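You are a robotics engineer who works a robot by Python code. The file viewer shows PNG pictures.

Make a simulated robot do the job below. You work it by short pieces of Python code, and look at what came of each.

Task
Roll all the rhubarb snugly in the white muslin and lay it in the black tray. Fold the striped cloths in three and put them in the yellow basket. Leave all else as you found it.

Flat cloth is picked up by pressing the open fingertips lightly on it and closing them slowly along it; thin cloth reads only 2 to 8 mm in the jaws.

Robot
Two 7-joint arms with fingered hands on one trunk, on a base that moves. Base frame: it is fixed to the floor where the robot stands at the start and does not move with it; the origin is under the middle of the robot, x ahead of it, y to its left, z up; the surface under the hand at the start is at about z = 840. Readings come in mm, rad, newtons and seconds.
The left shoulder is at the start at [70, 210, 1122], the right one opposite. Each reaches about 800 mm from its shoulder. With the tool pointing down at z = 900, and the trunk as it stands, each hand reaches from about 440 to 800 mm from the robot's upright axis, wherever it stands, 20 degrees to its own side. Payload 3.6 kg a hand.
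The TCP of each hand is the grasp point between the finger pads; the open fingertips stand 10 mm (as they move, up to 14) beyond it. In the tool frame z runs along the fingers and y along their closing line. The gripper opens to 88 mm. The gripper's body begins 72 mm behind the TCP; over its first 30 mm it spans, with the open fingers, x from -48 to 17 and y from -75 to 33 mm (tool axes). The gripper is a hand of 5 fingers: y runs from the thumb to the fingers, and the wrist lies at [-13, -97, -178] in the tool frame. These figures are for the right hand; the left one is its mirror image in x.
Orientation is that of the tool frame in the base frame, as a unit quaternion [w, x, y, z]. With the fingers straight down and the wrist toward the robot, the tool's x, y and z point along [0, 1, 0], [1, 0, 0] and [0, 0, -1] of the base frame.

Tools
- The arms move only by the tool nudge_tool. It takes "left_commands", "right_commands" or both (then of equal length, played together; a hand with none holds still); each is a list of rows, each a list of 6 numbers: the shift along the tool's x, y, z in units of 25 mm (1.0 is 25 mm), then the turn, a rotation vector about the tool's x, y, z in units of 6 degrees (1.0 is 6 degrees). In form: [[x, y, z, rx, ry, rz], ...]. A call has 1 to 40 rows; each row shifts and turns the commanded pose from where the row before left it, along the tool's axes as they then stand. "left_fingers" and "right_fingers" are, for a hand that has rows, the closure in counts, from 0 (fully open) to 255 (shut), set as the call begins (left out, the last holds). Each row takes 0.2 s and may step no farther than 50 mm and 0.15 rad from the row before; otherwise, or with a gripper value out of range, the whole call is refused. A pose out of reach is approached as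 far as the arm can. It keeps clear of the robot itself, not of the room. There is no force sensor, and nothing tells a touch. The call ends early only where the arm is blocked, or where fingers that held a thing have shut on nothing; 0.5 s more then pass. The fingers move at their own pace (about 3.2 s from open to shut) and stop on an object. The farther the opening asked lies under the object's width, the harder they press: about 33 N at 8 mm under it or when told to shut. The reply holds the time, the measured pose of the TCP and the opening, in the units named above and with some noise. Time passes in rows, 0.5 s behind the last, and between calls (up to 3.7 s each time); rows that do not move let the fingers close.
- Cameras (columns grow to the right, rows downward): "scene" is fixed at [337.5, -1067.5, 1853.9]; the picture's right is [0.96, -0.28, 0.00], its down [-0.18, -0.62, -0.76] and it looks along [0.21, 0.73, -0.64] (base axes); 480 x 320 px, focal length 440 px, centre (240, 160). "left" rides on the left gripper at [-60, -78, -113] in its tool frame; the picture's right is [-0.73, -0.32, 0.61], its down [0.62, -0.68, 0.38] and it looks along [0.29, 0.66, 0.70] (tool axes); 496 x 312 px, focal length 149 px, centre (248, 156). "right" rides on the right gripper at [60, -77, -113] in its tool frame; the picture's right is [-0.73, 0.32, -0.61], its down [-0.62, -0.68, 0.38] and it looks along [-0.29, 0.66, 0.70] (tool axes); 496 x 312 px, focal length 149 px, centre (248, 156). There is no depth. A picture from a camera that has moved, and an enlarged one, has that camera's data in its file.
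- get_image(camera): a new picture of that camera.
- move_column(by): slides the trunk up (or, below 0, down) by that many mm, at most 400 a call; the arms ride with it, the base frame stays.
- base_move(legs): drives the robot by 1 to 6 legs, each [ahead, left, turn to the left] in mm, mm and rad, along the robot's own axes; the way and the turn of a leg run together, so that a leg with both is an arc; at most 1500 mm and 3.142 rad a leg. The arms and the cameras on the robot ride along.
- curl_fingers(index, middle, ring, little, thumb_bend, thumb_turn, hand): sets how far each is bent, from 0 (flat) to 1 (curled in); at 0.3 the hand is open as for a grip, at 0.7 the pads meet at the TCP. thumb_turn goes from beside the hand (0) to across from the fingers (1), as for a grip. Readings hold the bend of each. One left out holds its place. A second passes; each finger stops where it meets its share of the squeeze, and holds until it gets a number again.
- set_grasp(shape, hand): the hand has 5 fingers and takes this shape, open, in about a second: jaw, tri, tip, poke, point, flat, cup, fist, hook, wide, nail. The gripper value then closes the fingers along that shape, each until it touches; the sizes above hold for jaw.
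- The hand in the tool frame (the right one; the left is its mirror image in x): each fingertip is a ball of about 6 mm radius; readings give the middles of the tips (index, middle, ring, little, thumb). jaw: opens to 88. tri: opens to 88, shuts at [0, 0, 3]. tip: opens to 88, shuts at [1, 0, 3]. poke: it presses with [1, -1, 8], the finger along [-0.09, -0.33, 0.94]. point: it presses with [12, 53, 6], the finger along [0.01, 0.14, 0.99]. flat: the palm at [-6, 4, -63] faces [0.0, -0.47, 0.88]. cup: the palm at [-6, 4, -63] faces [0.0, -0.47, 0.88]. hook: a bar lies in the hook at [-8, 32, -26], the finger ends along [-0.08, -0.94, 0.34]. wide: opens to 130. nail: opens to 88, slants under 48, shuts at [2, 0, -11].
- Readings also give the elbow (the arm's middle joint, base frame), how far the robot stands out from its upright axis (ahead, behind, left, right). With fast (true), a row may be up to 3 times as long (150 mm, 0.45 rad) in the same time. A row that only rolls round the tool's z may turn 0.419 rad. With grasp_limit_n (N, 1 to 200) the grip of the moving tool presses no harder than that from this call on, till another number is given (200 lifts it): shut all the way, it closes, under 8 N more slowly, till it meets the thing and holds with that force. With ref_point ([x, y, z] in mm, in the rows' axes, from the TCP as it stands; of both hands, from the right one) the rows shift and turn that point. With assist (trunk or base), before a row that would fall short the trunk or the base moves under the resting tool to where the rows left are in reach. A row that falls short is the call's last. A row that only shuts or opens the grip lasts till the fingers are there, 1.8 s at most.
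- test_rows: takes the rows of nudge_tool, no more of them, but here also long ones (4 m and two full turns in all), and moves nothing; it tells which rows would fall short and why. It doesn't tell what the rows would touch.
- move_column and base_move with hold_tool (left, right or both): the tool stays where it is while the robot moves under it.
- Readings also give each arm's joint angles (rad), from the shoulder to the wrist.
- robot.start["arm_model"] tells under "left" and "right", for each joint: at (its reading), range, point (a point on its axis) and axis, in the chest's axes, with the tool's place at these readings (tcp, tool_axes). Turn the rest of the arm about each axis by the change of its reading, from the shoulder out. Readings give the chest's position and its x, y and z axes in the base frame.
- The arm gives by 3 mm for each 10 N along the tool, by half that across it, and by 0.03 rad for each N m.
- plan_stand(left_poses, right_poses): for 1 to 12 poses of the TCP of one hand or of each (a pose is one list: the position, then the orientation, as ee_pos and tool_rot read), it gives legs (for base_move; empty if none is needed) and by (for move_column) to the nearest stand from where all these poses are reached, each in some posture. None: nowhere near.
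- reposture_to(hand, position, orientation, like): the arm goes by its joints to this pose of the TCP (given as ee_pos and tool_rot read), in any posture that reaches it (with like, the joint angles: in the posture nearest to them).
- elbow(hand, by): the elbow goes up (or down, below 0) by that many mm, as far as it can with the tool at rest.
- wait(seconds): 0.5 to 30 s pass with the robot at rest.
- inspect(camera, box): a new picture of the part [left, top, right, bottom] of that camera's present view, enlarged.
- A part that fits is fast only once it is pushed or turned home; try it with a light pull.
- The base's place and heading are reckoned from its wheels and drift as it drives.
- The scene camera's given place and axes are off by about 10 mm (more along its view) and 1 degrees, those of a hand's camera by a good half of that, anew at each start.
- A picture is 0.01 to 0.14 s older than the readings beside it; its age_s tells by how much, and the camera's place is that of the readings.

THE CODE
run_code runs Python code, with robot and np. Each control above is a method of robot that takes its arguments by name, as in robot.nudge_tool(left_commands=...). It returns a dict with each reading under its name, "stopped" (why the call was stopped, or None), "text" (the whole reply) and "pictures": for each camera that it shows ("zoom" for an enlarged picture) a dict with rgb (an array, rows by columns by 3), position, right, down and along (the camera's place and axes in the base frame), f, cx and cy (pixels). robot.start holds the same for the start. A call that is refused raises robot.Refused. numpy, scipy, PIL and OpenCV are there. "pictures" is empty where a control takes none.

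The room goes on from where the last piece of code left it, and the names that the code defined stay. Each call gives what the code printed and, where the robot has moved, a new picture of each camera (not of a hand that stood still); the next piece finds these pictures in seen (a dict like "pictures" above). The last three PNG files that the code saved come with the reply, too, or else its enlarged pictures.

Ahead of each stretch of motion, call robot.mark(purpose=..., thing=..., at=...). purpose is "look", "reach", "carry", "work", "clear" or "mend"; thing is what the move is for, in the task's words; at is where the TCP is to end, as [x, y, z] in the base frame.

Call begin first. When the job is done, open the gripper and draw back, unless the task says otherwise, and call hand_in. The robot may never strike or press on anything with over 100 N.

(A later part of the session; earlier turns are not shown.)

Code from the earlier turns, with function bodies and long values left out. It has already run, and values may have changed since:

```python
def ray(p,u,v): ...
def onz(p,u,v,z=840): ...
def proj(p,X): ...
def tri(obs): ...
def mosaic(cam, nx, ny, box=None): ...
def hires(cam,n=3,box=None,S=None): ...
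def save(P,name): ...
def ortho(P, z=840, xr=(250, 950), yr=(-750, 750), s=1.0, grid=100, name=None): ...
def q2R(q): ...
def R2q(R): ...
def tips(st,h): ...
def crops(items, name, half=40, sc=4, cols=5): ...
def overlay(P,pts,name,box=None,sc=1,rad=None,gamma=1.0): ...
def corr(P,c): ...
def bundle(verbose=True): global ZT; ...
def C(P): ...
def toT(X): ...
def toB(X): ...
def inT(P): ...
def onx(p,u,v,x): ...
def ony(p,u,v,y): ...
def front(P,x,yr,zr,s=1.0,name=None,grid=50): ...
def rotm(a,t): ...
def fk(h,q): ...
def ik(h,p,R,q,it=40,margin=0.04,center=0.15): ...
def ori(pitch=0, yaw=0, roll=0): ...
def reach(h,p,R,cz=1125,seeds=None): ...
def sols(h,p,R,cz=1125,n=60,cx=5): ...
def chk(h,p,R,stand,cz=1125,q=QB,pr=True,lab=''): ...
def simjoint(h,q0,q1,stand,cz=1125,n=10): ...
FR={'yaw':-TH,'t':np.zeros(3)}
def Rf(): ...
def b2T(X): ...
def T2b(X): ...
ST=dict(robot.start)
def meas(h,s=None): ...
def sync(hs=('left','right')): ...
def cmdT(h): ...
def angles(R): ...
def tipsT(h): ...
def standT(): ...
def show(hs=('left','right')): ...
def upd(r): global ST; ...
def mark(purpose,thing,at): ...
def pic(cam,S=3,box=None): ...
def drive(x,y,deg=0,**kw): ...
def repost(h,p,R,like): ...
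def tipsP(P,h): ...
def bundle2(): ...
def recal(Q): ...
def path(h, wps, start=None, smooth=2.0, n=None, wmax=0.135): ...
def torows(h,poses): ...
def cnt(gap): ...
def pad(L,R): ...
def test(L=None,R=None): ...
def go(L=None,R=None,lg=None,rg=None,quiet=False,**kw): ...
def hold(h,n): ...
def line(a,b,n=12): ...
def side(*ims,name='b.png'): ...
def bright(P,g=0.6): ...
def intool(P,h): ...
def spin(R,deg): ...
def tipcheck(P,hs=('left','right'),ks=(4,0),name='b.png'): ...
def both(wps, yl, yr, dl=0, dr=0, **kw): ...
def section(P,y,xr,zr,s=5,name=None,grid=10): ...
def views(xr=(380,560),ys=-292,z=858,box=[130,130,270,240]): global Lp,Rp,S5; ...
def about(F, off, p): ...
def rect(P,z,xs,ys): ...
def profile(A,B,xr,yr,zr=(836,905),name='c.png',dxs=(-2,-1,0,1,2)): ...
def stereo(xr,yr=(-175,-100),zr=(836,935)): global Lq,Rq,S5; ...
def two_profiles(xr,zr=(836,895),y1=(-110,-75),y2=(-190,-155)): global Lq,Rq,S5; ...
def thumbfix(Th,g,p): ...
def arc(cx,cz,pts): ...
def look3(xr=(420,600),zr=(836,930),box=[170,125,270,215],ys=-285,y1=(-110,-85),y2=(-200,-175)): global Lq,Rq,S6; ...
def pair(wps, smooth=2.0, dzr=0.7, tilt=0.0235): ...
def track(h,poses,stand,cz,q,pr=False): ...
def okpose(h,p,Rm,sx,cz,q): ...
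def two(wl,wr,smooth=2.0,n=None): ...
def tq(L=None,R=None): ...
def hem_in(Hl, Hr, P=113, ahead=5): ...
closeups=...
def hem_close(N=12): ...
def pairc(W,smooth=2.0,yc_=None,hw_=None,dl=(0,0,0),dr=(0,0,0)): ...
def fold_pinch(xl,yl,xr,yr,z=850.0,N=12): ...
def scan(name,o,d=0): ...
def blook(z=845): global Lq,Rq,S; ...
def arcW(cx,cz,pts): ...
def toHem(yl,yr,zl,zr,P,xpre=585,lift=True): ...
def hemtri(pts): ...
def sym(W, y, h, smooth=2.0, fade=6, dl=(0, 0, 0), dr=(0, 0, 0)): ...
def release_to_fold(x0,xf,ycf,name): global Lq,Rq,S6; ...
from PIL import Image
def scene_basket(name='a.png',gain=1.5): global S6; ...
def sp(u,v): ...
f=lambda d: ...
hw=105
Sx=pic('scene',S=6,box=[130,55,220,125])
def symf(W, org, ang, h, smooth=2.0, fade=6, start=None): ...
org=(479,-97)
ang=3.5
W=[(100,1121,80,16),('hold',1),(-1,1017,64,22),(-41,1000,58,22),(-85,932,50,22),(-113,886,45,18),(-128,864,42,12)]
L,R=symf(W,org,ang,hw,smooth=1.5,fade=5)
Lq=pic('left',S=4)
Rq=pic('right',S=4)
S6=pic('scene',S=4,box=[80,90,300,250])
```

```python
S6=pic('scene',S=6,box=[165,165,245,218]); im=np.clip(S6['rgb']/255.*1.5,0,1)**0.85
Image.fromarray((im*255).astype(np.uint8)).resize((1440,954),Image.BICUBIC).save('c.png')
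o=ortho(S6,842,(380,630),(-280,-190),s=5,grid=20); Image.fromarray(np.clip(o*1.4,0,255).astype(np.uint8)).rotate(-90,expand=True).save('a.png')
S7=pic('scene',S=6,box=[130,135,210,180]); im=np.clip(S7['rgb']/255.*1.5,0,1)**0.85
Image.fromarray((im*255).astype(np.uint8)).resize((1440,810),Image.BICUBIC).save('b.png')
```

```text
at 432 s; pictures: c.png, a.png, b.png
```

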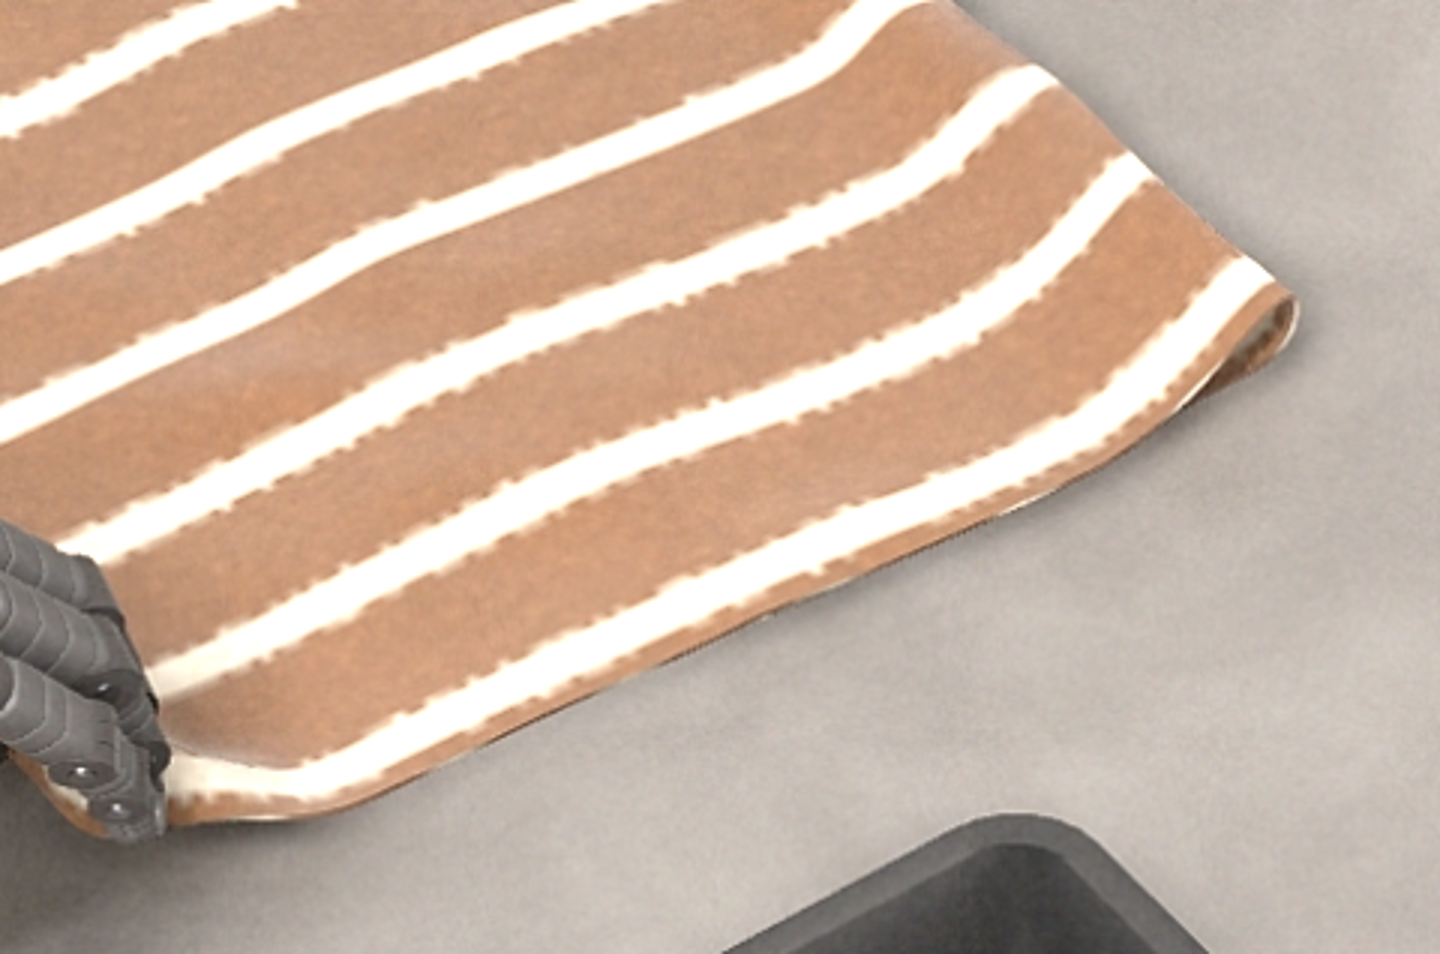

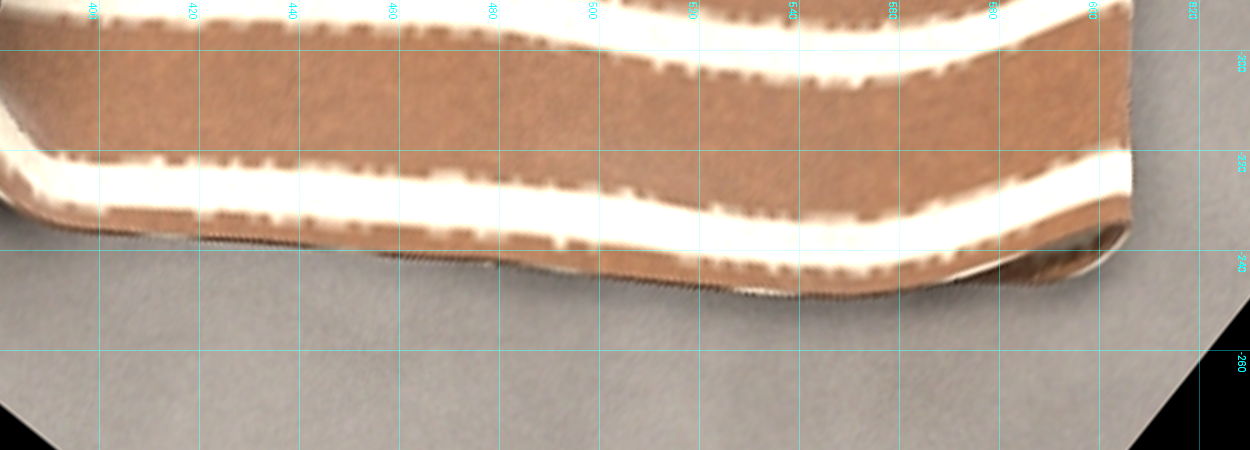

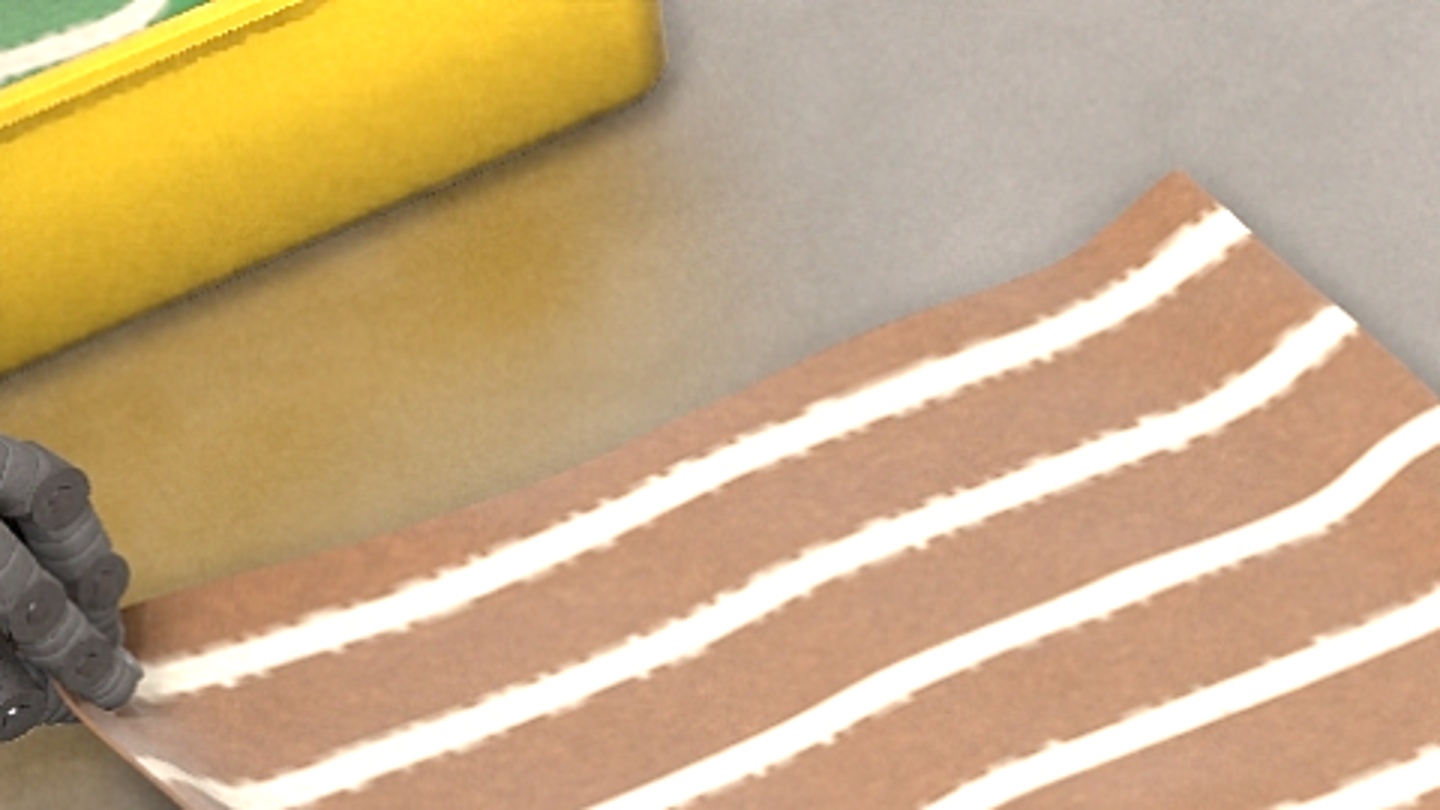

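```python
xf=604; ycf=-115.5
L,R=symf([(-131,865,42,1),(-150,866,42,10),(-142,905,38,22)],org,ang,hw,smooth=1,fade=1)
L2=path('left',[([450,ycf+108,915],ori(22,1.5),40),([xf-1,ycf+102.5,884],ori(0.5),36)],start=L[-1],smooth=2.5)
R2=path('right',[([455,ycf-100,915],ori(22,1.5),40),([xf-5,ycf-102.5,884],ori(0.5),36)],start=R[-1],smooth=2.5,n=len(L2))
if len(R2)!=len(L2): L2=path('left',[([450,ycf+108,915],ori(22,1.5),40),([xf-1,ycf+102.5,884],ori(0.5),36)],start=L[-1],smooth=2.5,n=len(R2))
t=tq(L+L2,R+R2); print(len(L),len(L2),len(R2),t)
if t.startswith('every'):
    mark('clear','brown striped cloth',L[6][0]*0+R[6][0])
    go(L[:6],R[:6],lg=28,rg=28,quiet=True)
    mark('reach','brown striped cloth: its fold edge',[xf-10,ycf-102.5,850])
    go(L[6:]+L2,R[6:]+R2)
    Lq=pic('left',S=4); Rq=pic('right',S=4)
    side(Image.fromarray(ortho(Lq,850,(500,660),(-280,50),s=2.2,grid=20)),Image.fromarray(ortho(Rq,850,(500,660),(-280,50),s=2.2,grid=20)),name='a.png')
    S6=pic('scene',S=4,box=[70,80,300,240]); Image.fromarray(S6['rgb']).save('c.png')
    profile(Lq,Rq,(545,645),(-140,-95),(834,875),name='b.png',dxs=(-1,0,1))
```

```text
8 10 10 every row is in reach
left T [602.4 -11.3 885.3] pyr [0.6 0.2 0.1] cmd-meas [ 0.6 -1.7 -1.3] 0.005 gap 28.3 q [ 0.67  0.02 -0.6   1.16  0.03 -1.14  0.58] elb [ 229.  149. 1047.]
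right T [ 598.9 -216.5  885.9] pyr [0.3 0.5 0.1] cmd-meas [ 0.1 -1.5 -1.9] 0.009 gap 28.3 q [ 0.63  0.34 -0.63  1.35  0.26 -1.14  0.56] elb [ 224. -347. 1049.]
t 439.1 stand [-47.2 -57.8   1.4] chest z 1277.4 stopped None
max corr 0.9711052
at 439 s; pictures: scene, right, left, a.png, c.png, b.png
```

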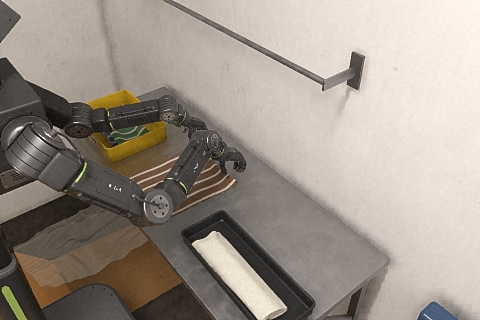

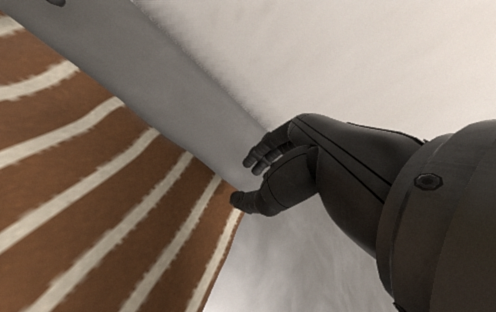

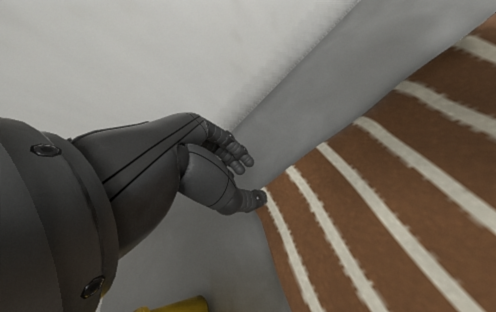

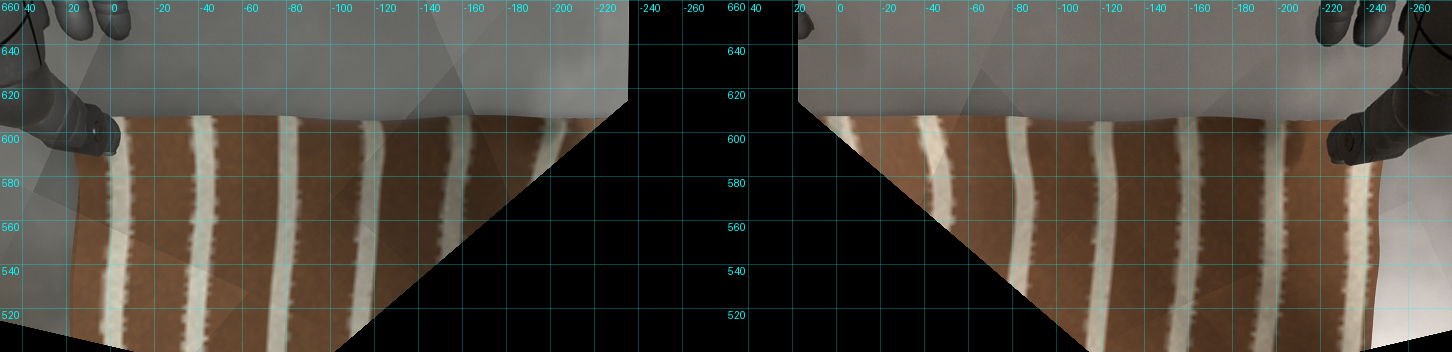

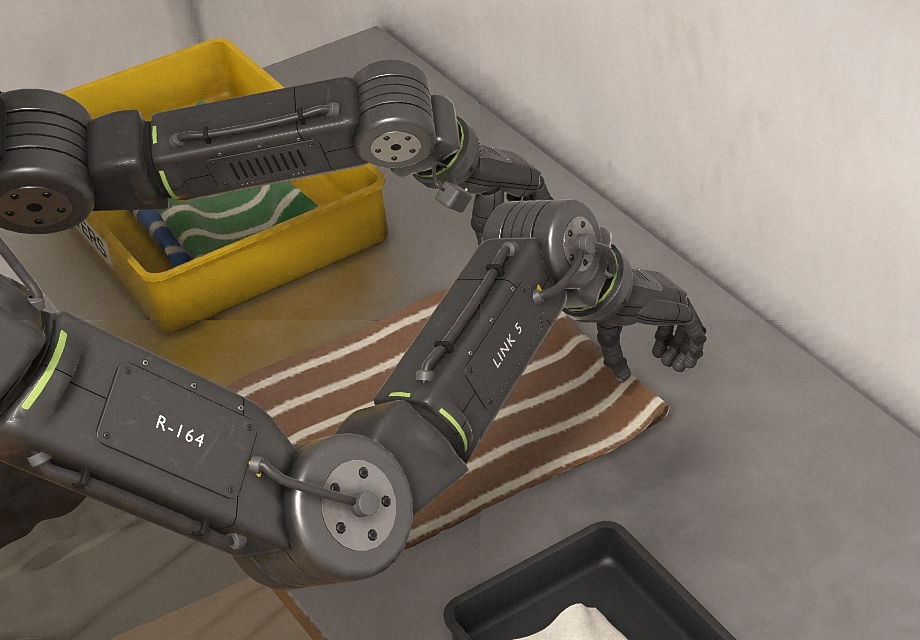

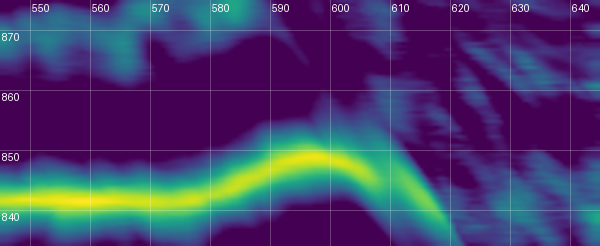

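```python
sync()
mark('reach','brown striped cloth: pinch the fold edge',[590,-218.5,851])
fold_pinch(605.5,-13.5,603.5,-218.5,z=850.4)
closeups()
S6=pic('scene',S=6,box=[175,115,265,205]); Image.fromarray(S6['rgb']).resize((1080,1080),Image.BICUBIC).save('c.png')
```

```text
left T [601.1 -13.3 851.2] pyr [0.5 0.2 0.1] cmd-meas [ 0.4 -0.2 -1.1] 0.004 gap 28.3 q [ 0.68  0.03 -0.68  1.05  0.05 -1.03  0.65] elb [ 231.  151. 1048.]
right T [ 599.2 -218.7  851.2] pyr [ 0.8 -0.1 -0.1] cmd-meas [ 0.3  0.2 -0.3] 0.006 gap 28.3 q [ 0.61  0.32 -0.64  1.26  0.22 -1.04  0.57] elb [ 219. -340. 1042.]
t 440.6 stand [-47.4 -57.6   1.3] chest z 1277.0 stopped None
[[620.7, -18.3, 848.2], [621.0, -4.1, 848.6], [582.2, -13.6, 849.8]] [[619.2, -213.2, 847.8], [618.6, -227.8, 848.3], [577.7, -219.2, 848.9]]
left T [591.1 -13.8 851. ] pyr [ 0.3  0.2 -0.2] cmd-meas [ 0.4  0.3 -0.9] 0.007 gap 0.0 q [ 0.65  0.04 -0.68  1.11  0.05 -1.06  0.65] elb [ 224.  156. 1041.]
right T [ 590.  -218.2  852.2] pyr [ 0.8 -0.1  0. ] cmd-meas [-0.5 -0.3 -1.3] 0.006 gap 0.0 q [ 0.58  0.33 -0.64  1.31  0.21 -1.06  0.58] elb [ 212. -345. 1037.]
t 443.9 stand [-47.1 -57.6   1.3] chest z 1277.0 stopped None
[[-0.7, 2.8, 3.4], [7.9, 1.0, 4.6], [23.0, -0.8, -0.1], [34.4, -0.3, -10.6], [-0.6, -8.8, 2.1]] [[5.7, 4.6, 4.1], [-9.5, 2.6, 3.9], [-22.4, -1.3, 0.6], [-36.1, -0.6, -9.8], [0.0, -5.3, 4.4]]
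at 444 s; pictures: scene, right, left, b.png, c.png
```

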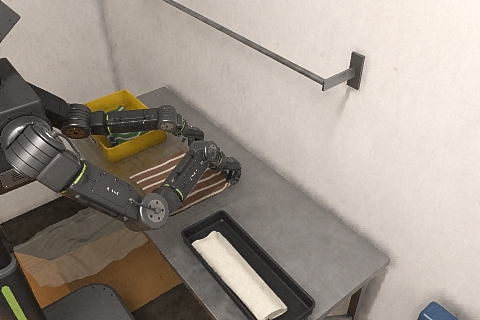

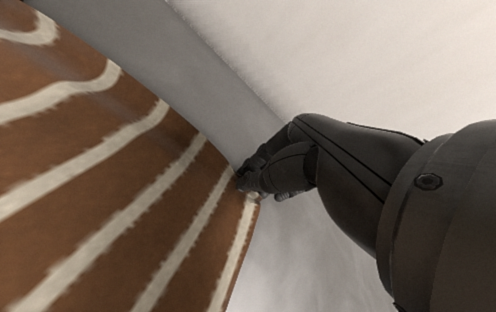

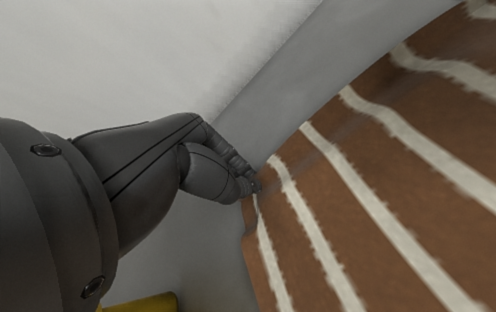

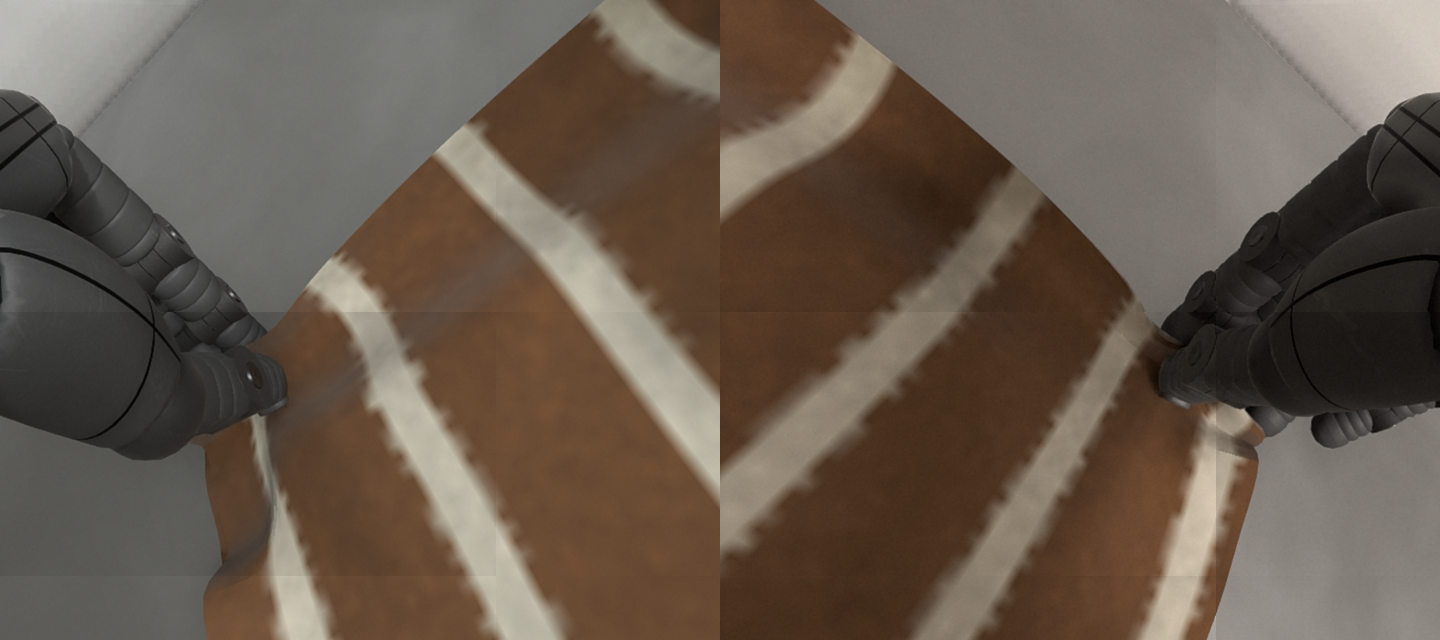

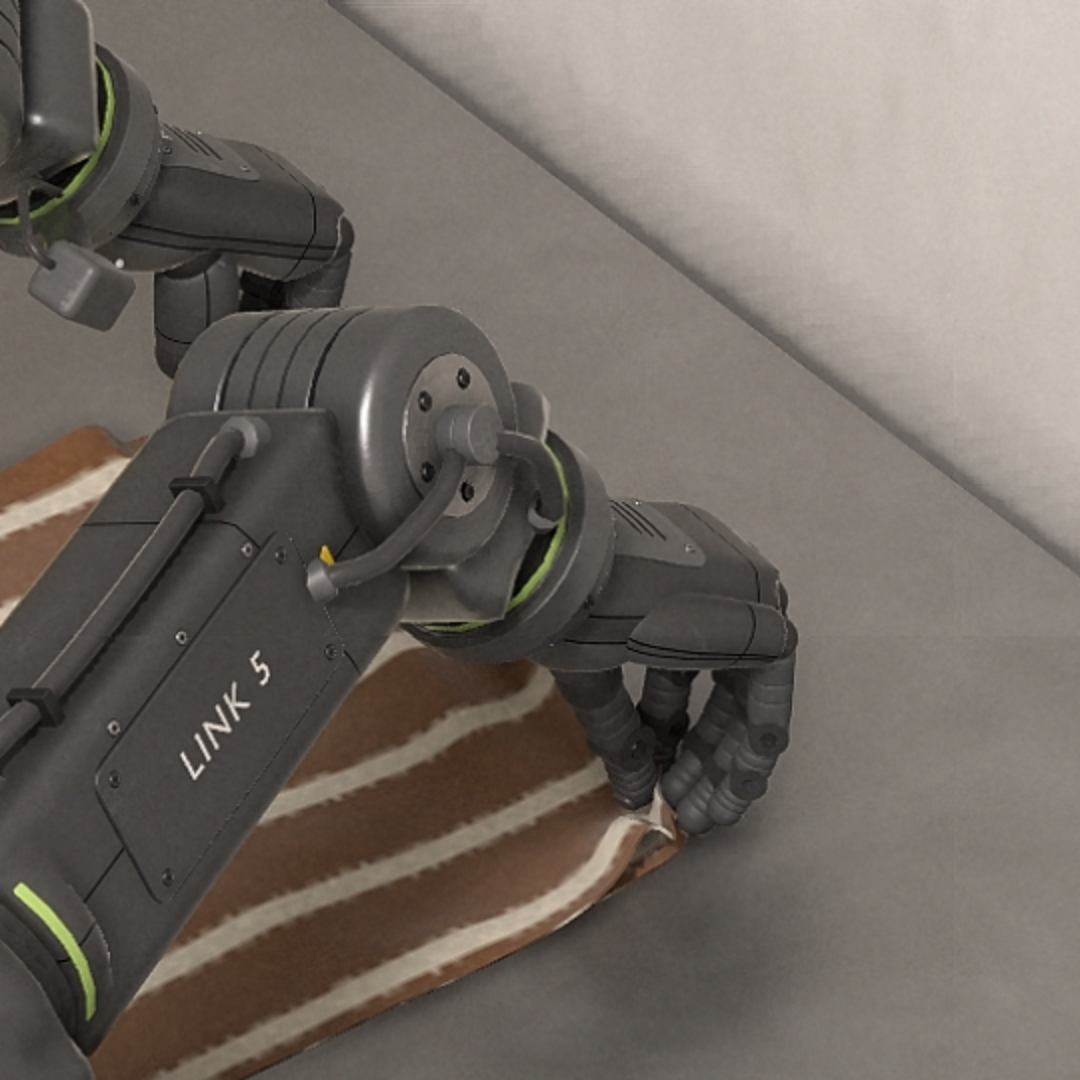

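```python
yc=-116; hw=102.5
L,R=sym([(560,915,8,20)],yc,hw)
t=tq(L,R); print(len(L),t)
if t.startswith('every'):
    mark('carry','brown striped cloth',[560,yc-hw,915])
    go(L,R); print(ST['left_fingertips'],ST['right_fingertips'])
    closeups()
    S6=pic('scene',S=6,box=[160,110,260,210]); Image.fromarray(S6['rgb']).resize((1080,1080),Image.BICUBIC).save('c.png')
```

```text
6 every row is in reach
left T [560.  -13.9 914.8] pyr [ 7.9  0.  -0.2] cmd-meas [-0.   0.4  0.2] 0.003 gap 0.0 q [ 0.53  0.14 -0.68  1.54 -0.04 -1.23  0.7 ] elb [ 194.  183. 1020.]
right T [ 560.  -218.6  915.3] pyr [ 8.2 -0.3  0.1] cmd-meas [ 0.   0.1 -0.3] 0.006 gap 0.0 q [ 0.48  0.44 -0.62  1.69  0.14 -1.19  0.69] elb [ 183. -377. 1032.]
t 446.1 stand [-47.2 -57.5   1.3] chest z 1277.6 stopped None
[[-1.9, 2.4, 3.8], [8.0, -1.4, 3.8], [23.0, -0.8, -0.1], [34.4, -0.3, -10.6], [-0.6, -8.8, 2.1]] [[5.7, 4.6, 4.1], [-9.5, 2.6, 3.9], [-22.4, -1.3, 0.6], [-36.1, -0.6, -9.8], [0.0, -5.3, 4.4]]
at 446 s; pictures: scene, right, left, b.png, c.png
```

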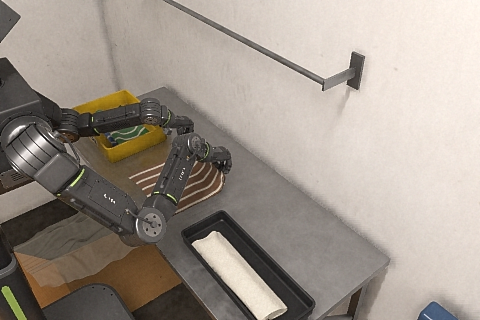

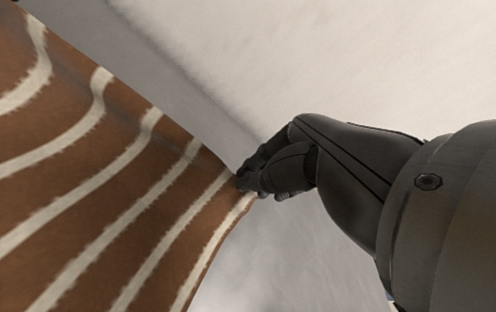

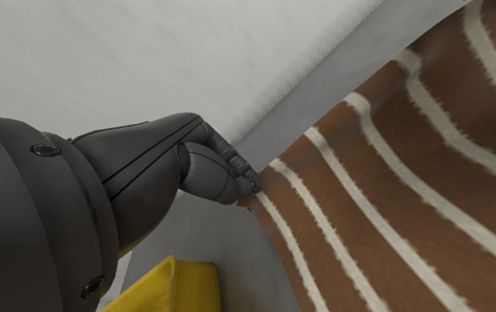

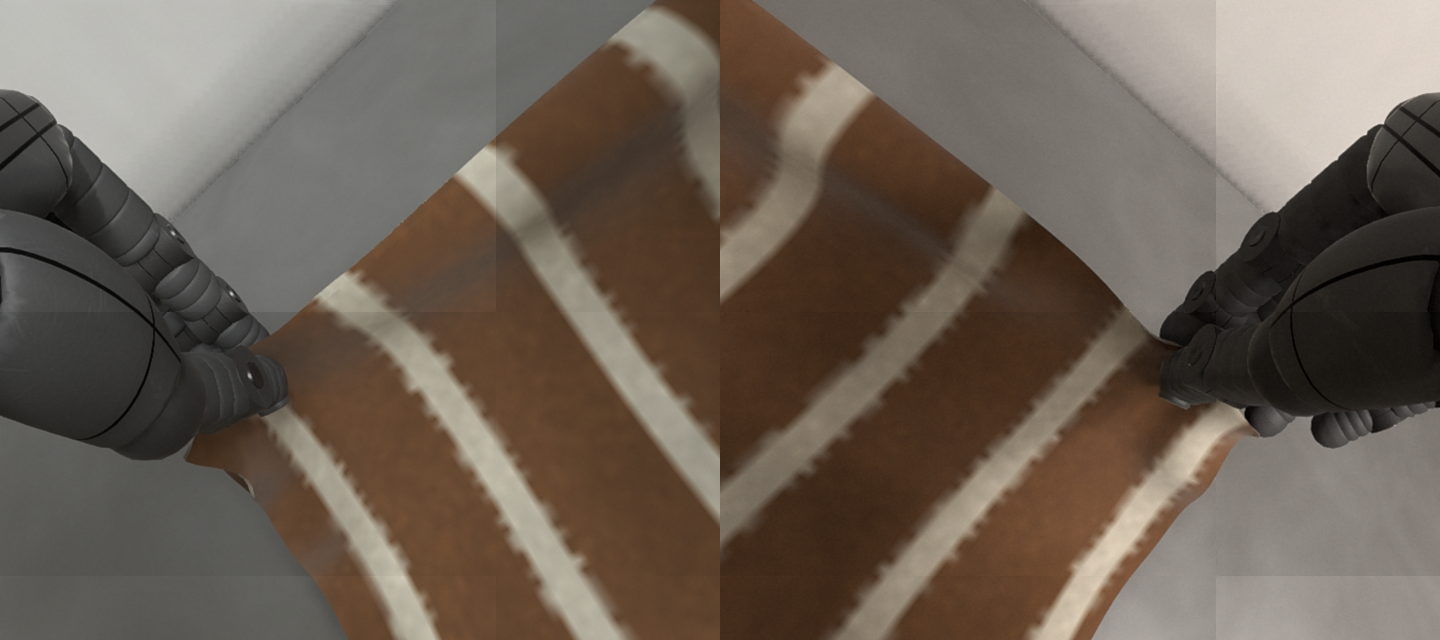

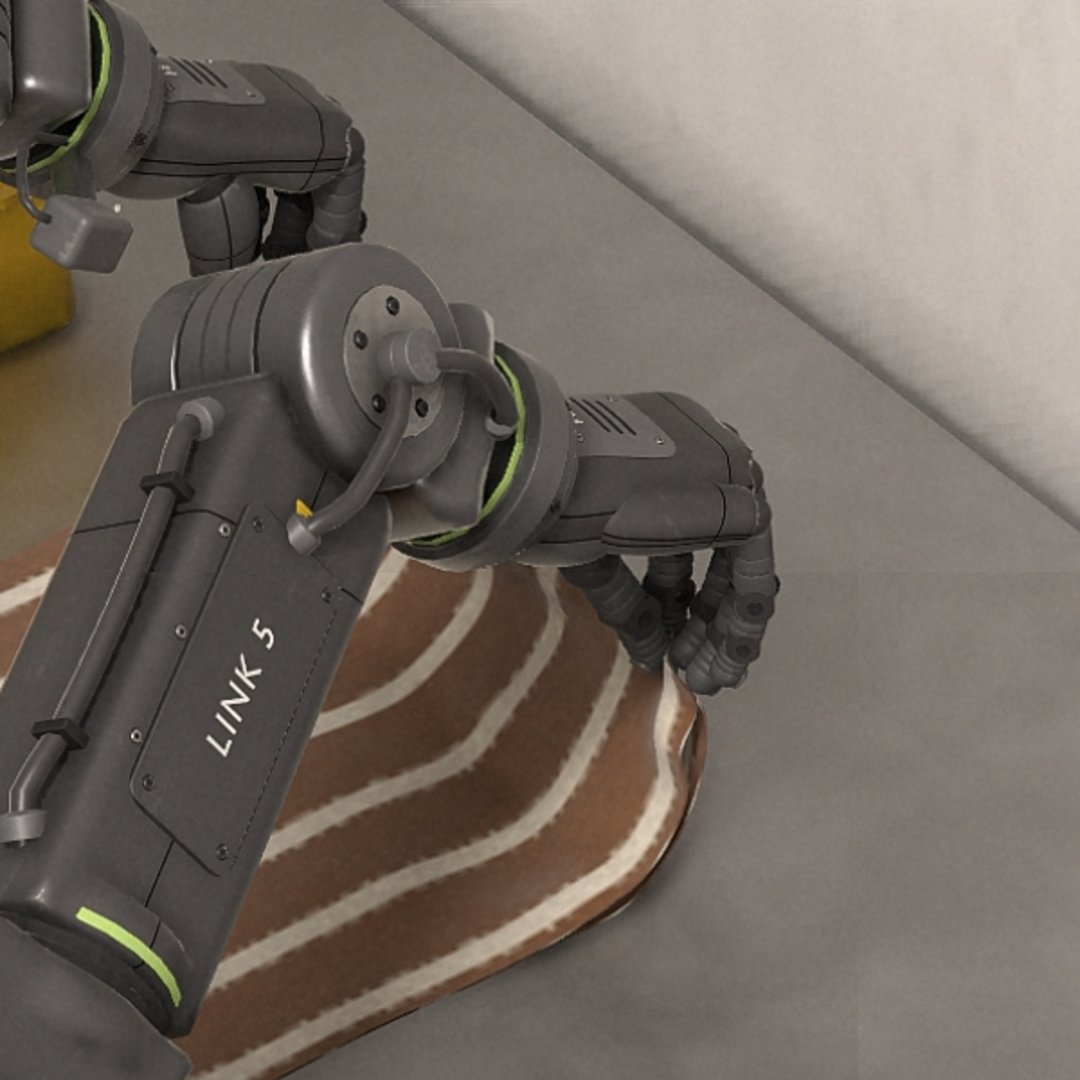

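```python
L,R=sym([(490,1010,35,32,-116),(458,1110,60,30,-108),(490,1210,75,24,-66)],-66,hw,smooth=2.5)
t=tq(L,R); print(len(L),t)
if t.startswith('every'):
    mark('carry','brown striped cloth: to the yellow basket',[470,190,1210])
    go(L,R)
    Sa=pic('scene',S=4,box=[120,50,260,220])
    closeups()
    Image.fromarray(Sa['rgb']).resize((840,1020),Image.BICUBIC).save('c.png')
```

```text
15 every row is in reach
left T [ 490.3   38.4 1210.1] pyr [74.9 -0.1  0.1] cmd-meas [-0.3 -1.9 -0.1] 0.004 gap 0.0 q [ 0.35  0.45 -0.7   2.31 -0.93 -0.94  1.1 ] elb [ 136.  274. 1012.]
right T [ 488.7 -165.6 1209.7] pyr [75.1 -0.3 -0. ] cmd-meas [ 1.3 -2.9  0.3] 0.005 gap 0.0 q [ 0.25  0.34 -0.6   2.34 -0.95 -0.86  0.96] elb [ 127. -349.  993.]
t 450.5 stand [-47.1 -57.3   1.3] chest z 1276.9 stopped None
at 451 s; pictures: scene, right, left, b.png, c.png
```

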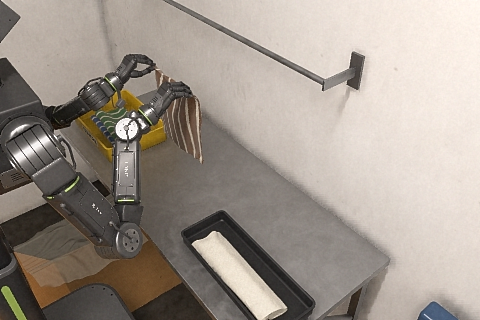

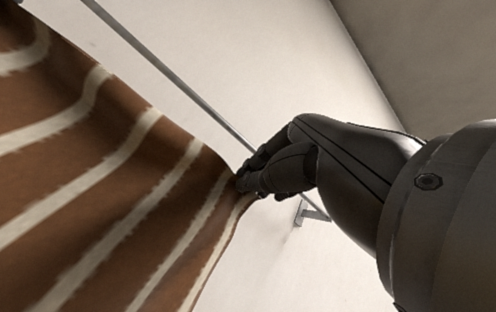

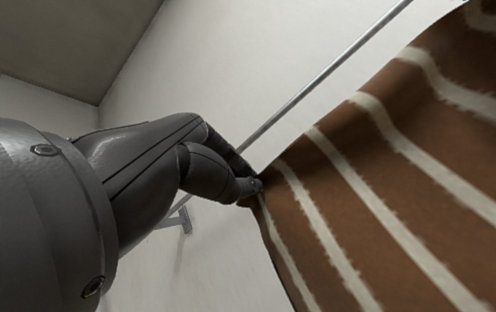

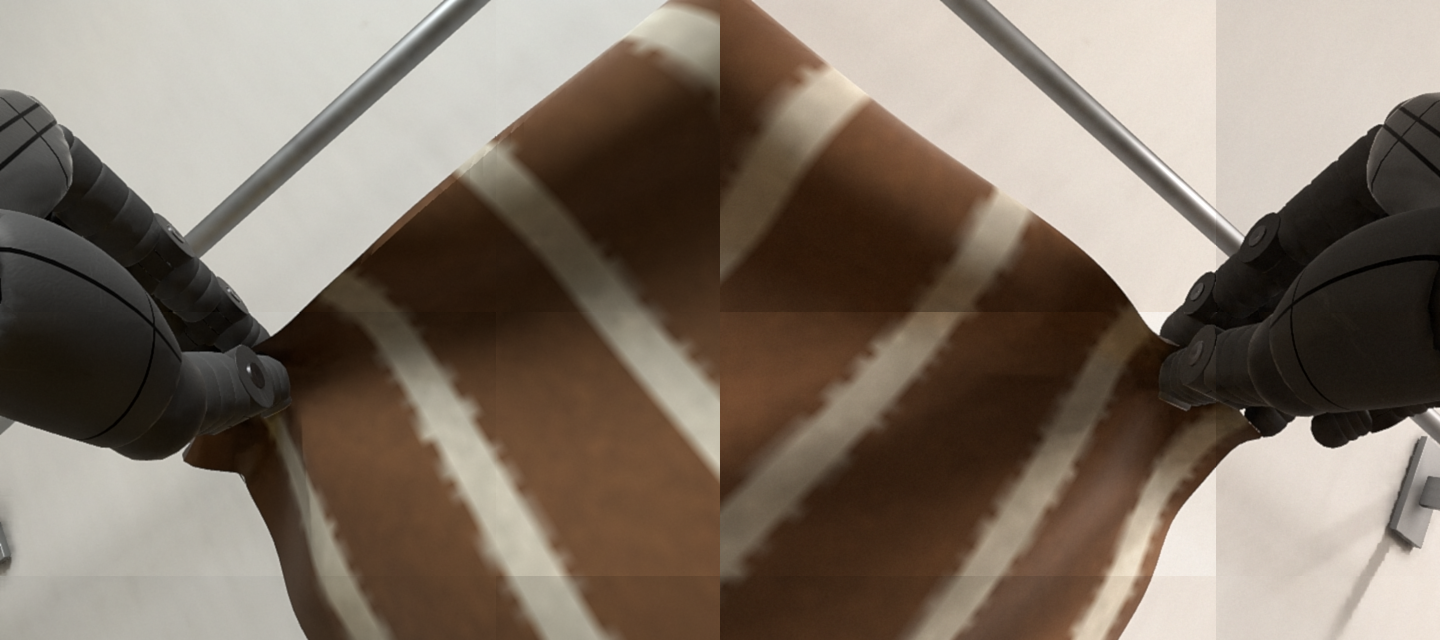

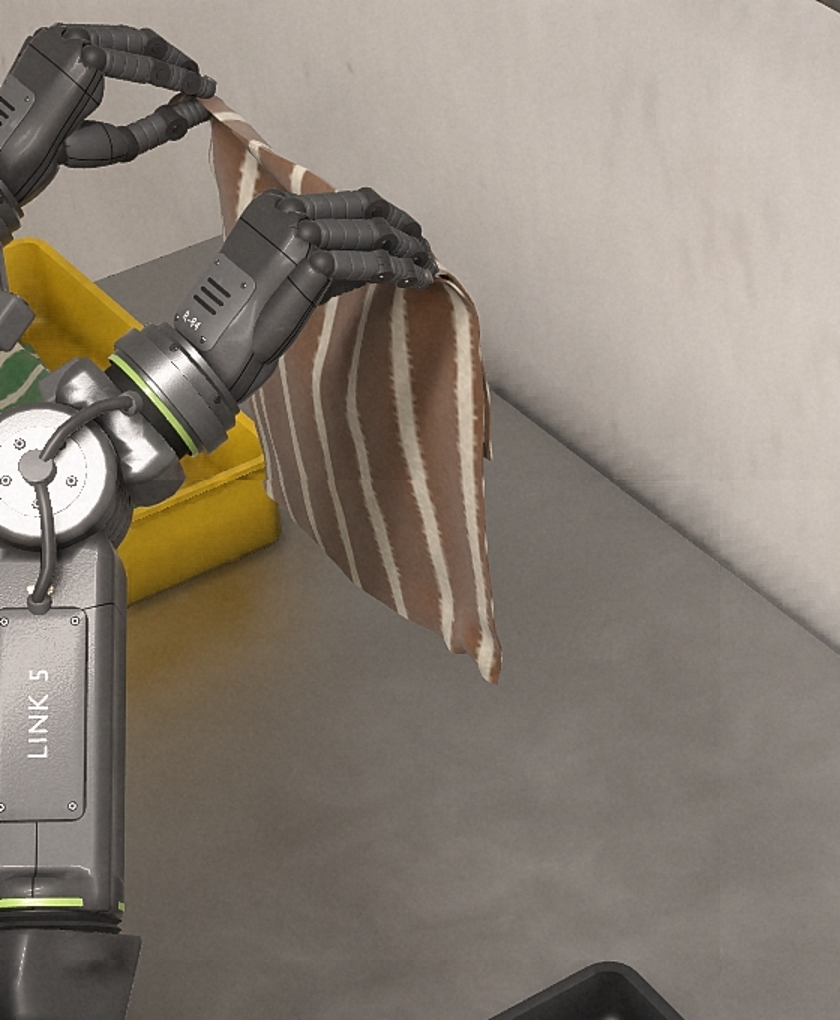

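```python
k=Sa['rgb'].shape[1]/840
for y in (-180,-195):
    print('hem R',ony(Sa,497*k,683*k,y).round(),'flap R',ony(Sa,492*k,458*k,y).round())
for y in (50,65): print('hem L',ony(Sa,270*k,497*k,y).round())
zmin=min(ony(Sa,497*k,683*k,-185)[2],ony(Sa,270*k,497*k,65)[2])
print(zmin)
if zmin>918:
    drive(-72,290)
    FR['t']=np.array([7.0,-6.5,0]); sync(); show()
    S6=pic('scene',S=6,box=[70,10,170,160]); Image.fromarray(S6['rgb']).resize((900,1350),Image.BICUBIC).save('c.png')
    tipcheck(S6,hs=('right',),ks=(3,2,1,4))
```

```text
hem R [ 510. -180.  936.] flap R [ 518. -180. 1082.]
hem R [ 500. -195.  951.] flap R [ 509. -195. 1095.]
hem L [503.  50. 934.]
hem L [511.  65. 923.]
922.6243878779272
left T [ 472.4  384.1 1208.9] pyr [75.  -1.3 -0.2] cmd-meas [0. 0. 0.] 0.000 gap 0.0 q [ 0.38  0.4  -0.73  2.28 -0.95 -0.95  1.07] elb [ 132.  609. 1010.]
right T [ 466.4  179.5 1209.9] pyr [75.3 -1.5 -0.2] cmd-meas [0. 0. 0.] 0.000 gap 0.0 q [ 0.24  0.38 -0.56  2.34 -0.92 -0.84  1.  ] elb [ 96. -13. 995.]
t 454.0 stand [-67.8 298.5   0.1] chest z 1275.7 stopped None
right 3 344.7 277.2
right 2 351.4 268.8
right 1 347.1 253.6
right 4 339.5 261.3
at 455 s; pictures: scene, right, left, c.png, b.png
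```

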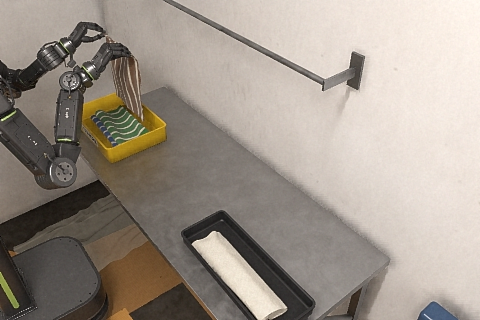

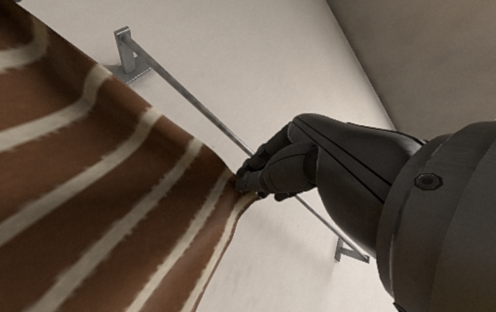

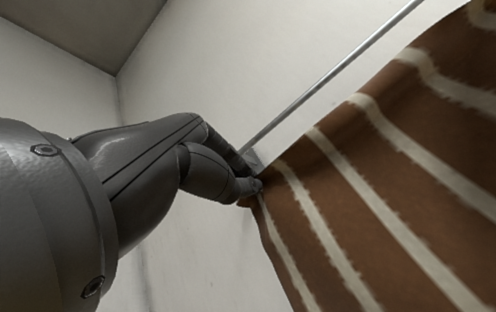

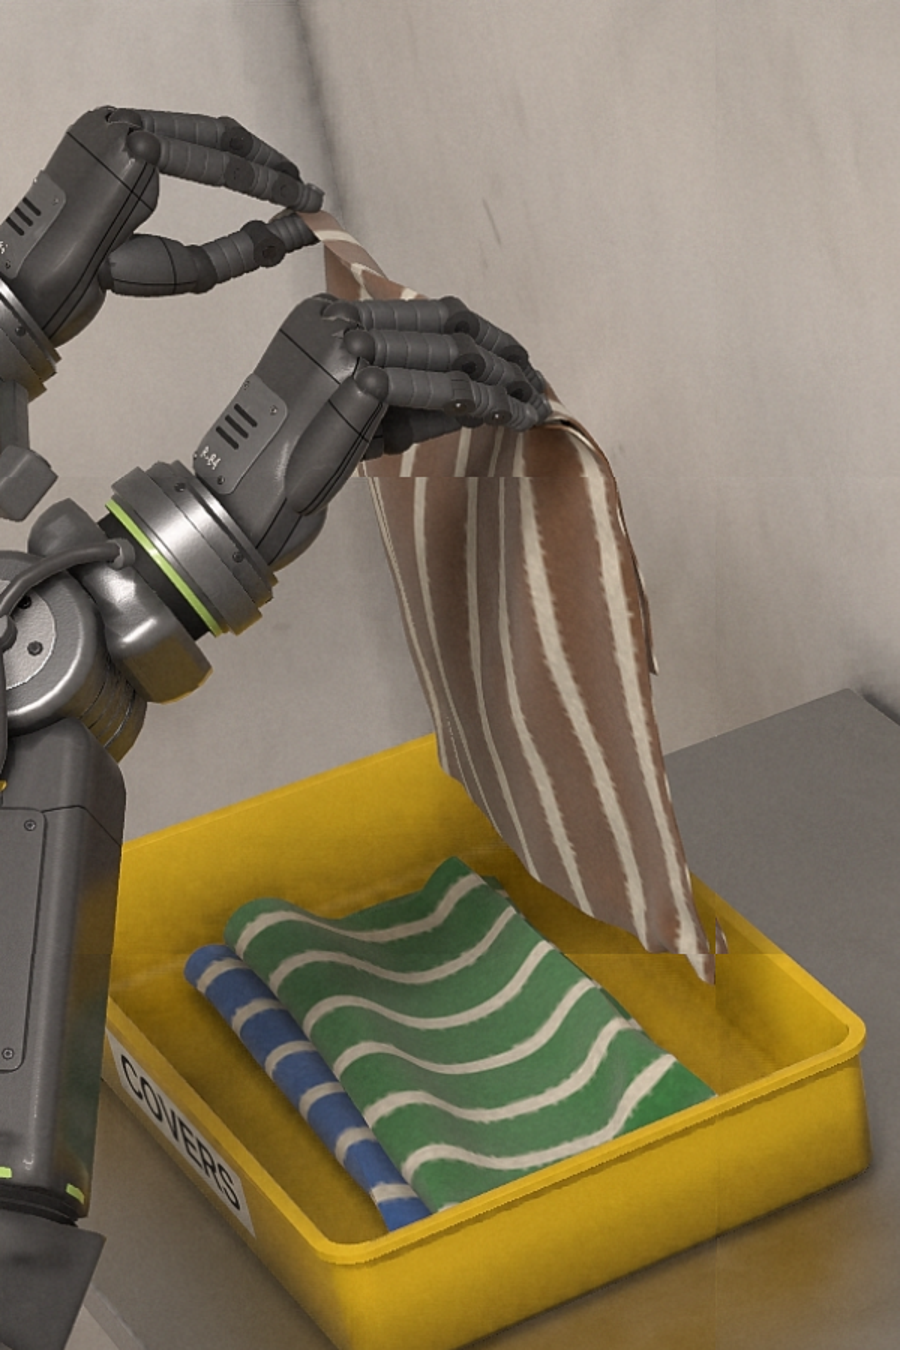

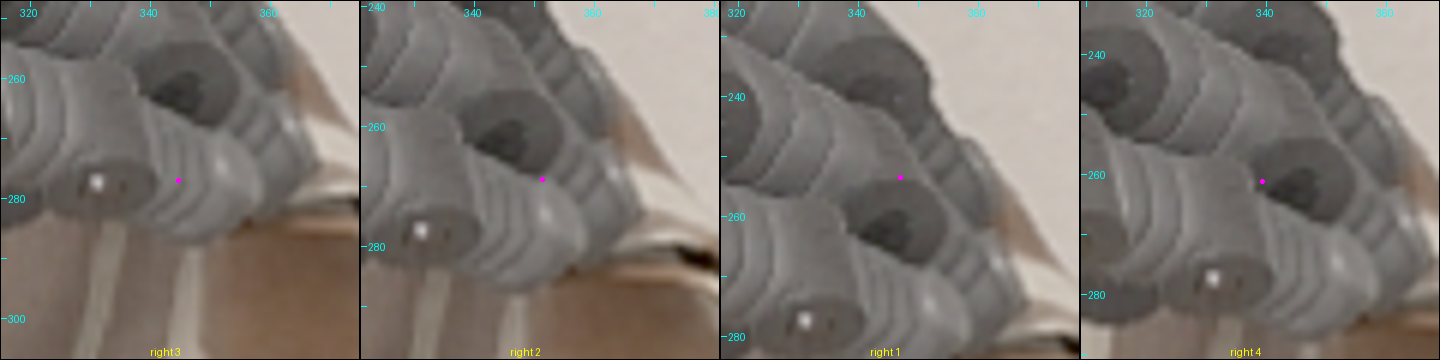

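```python
FR['t']=np.array([9.0,-7.0,0]); sync()
yc=294
L,R=sym([(482,1165,64,8),('hold',3)],yc,hw,smooth=2.5)
t=tq(L,R); print(len(L),t)
if t.startswith('every'):
    mark('carry','brown striped cloth: into the yellow basket',[482,yc-hw,1165])
    go(L,R)
    S6=pic('scene',S=6,box=[90,60,170,160]); im=np.clip(S6['rgb']/255.*1.3,0,1)**0.9
    Image.fromarray((im*255).astype(np.uint8)).resize((960,1200),Image.BICUBIC).save('c.png')
    Sx=pic('scene',S=6,box=[80,20,160,73]); tipcheck(Sx,hs=('right',),ks=(3,2,1,4))
```

```text
12 every row is in reach
left T [ 482.   394.6 1165.9] pyr [64.1  0.2  0. ] cmd-meas [ 0.   1.9 -0.9] 0.004 gap 0.0 q [ 0.35  0.41 -0.71  2.28 -0.78 -1.04  0.98] elb [ 128.  613. 1009.]
right T [ 482.9  189.  1164.9] pyr [64.  -0.2 -0.1] cmd-meas [-0.9  2.5  0.1] 0.004 gap 0.0 q [ 0.26  0.38 -0.58  2.29 -0.73 -0.93  0.9 ] elb [104. -11. 996.]
t 460.7 stand [-65.9 298.1   0.1] chest z 1275.7 stopped None
right 3 319.4 273.2
right 2 324.0 267.9
right 1 320.2 254.0
right 4 309.8 261.3
at 461 s; pictures: scene, right, left, c.png, b.png
```

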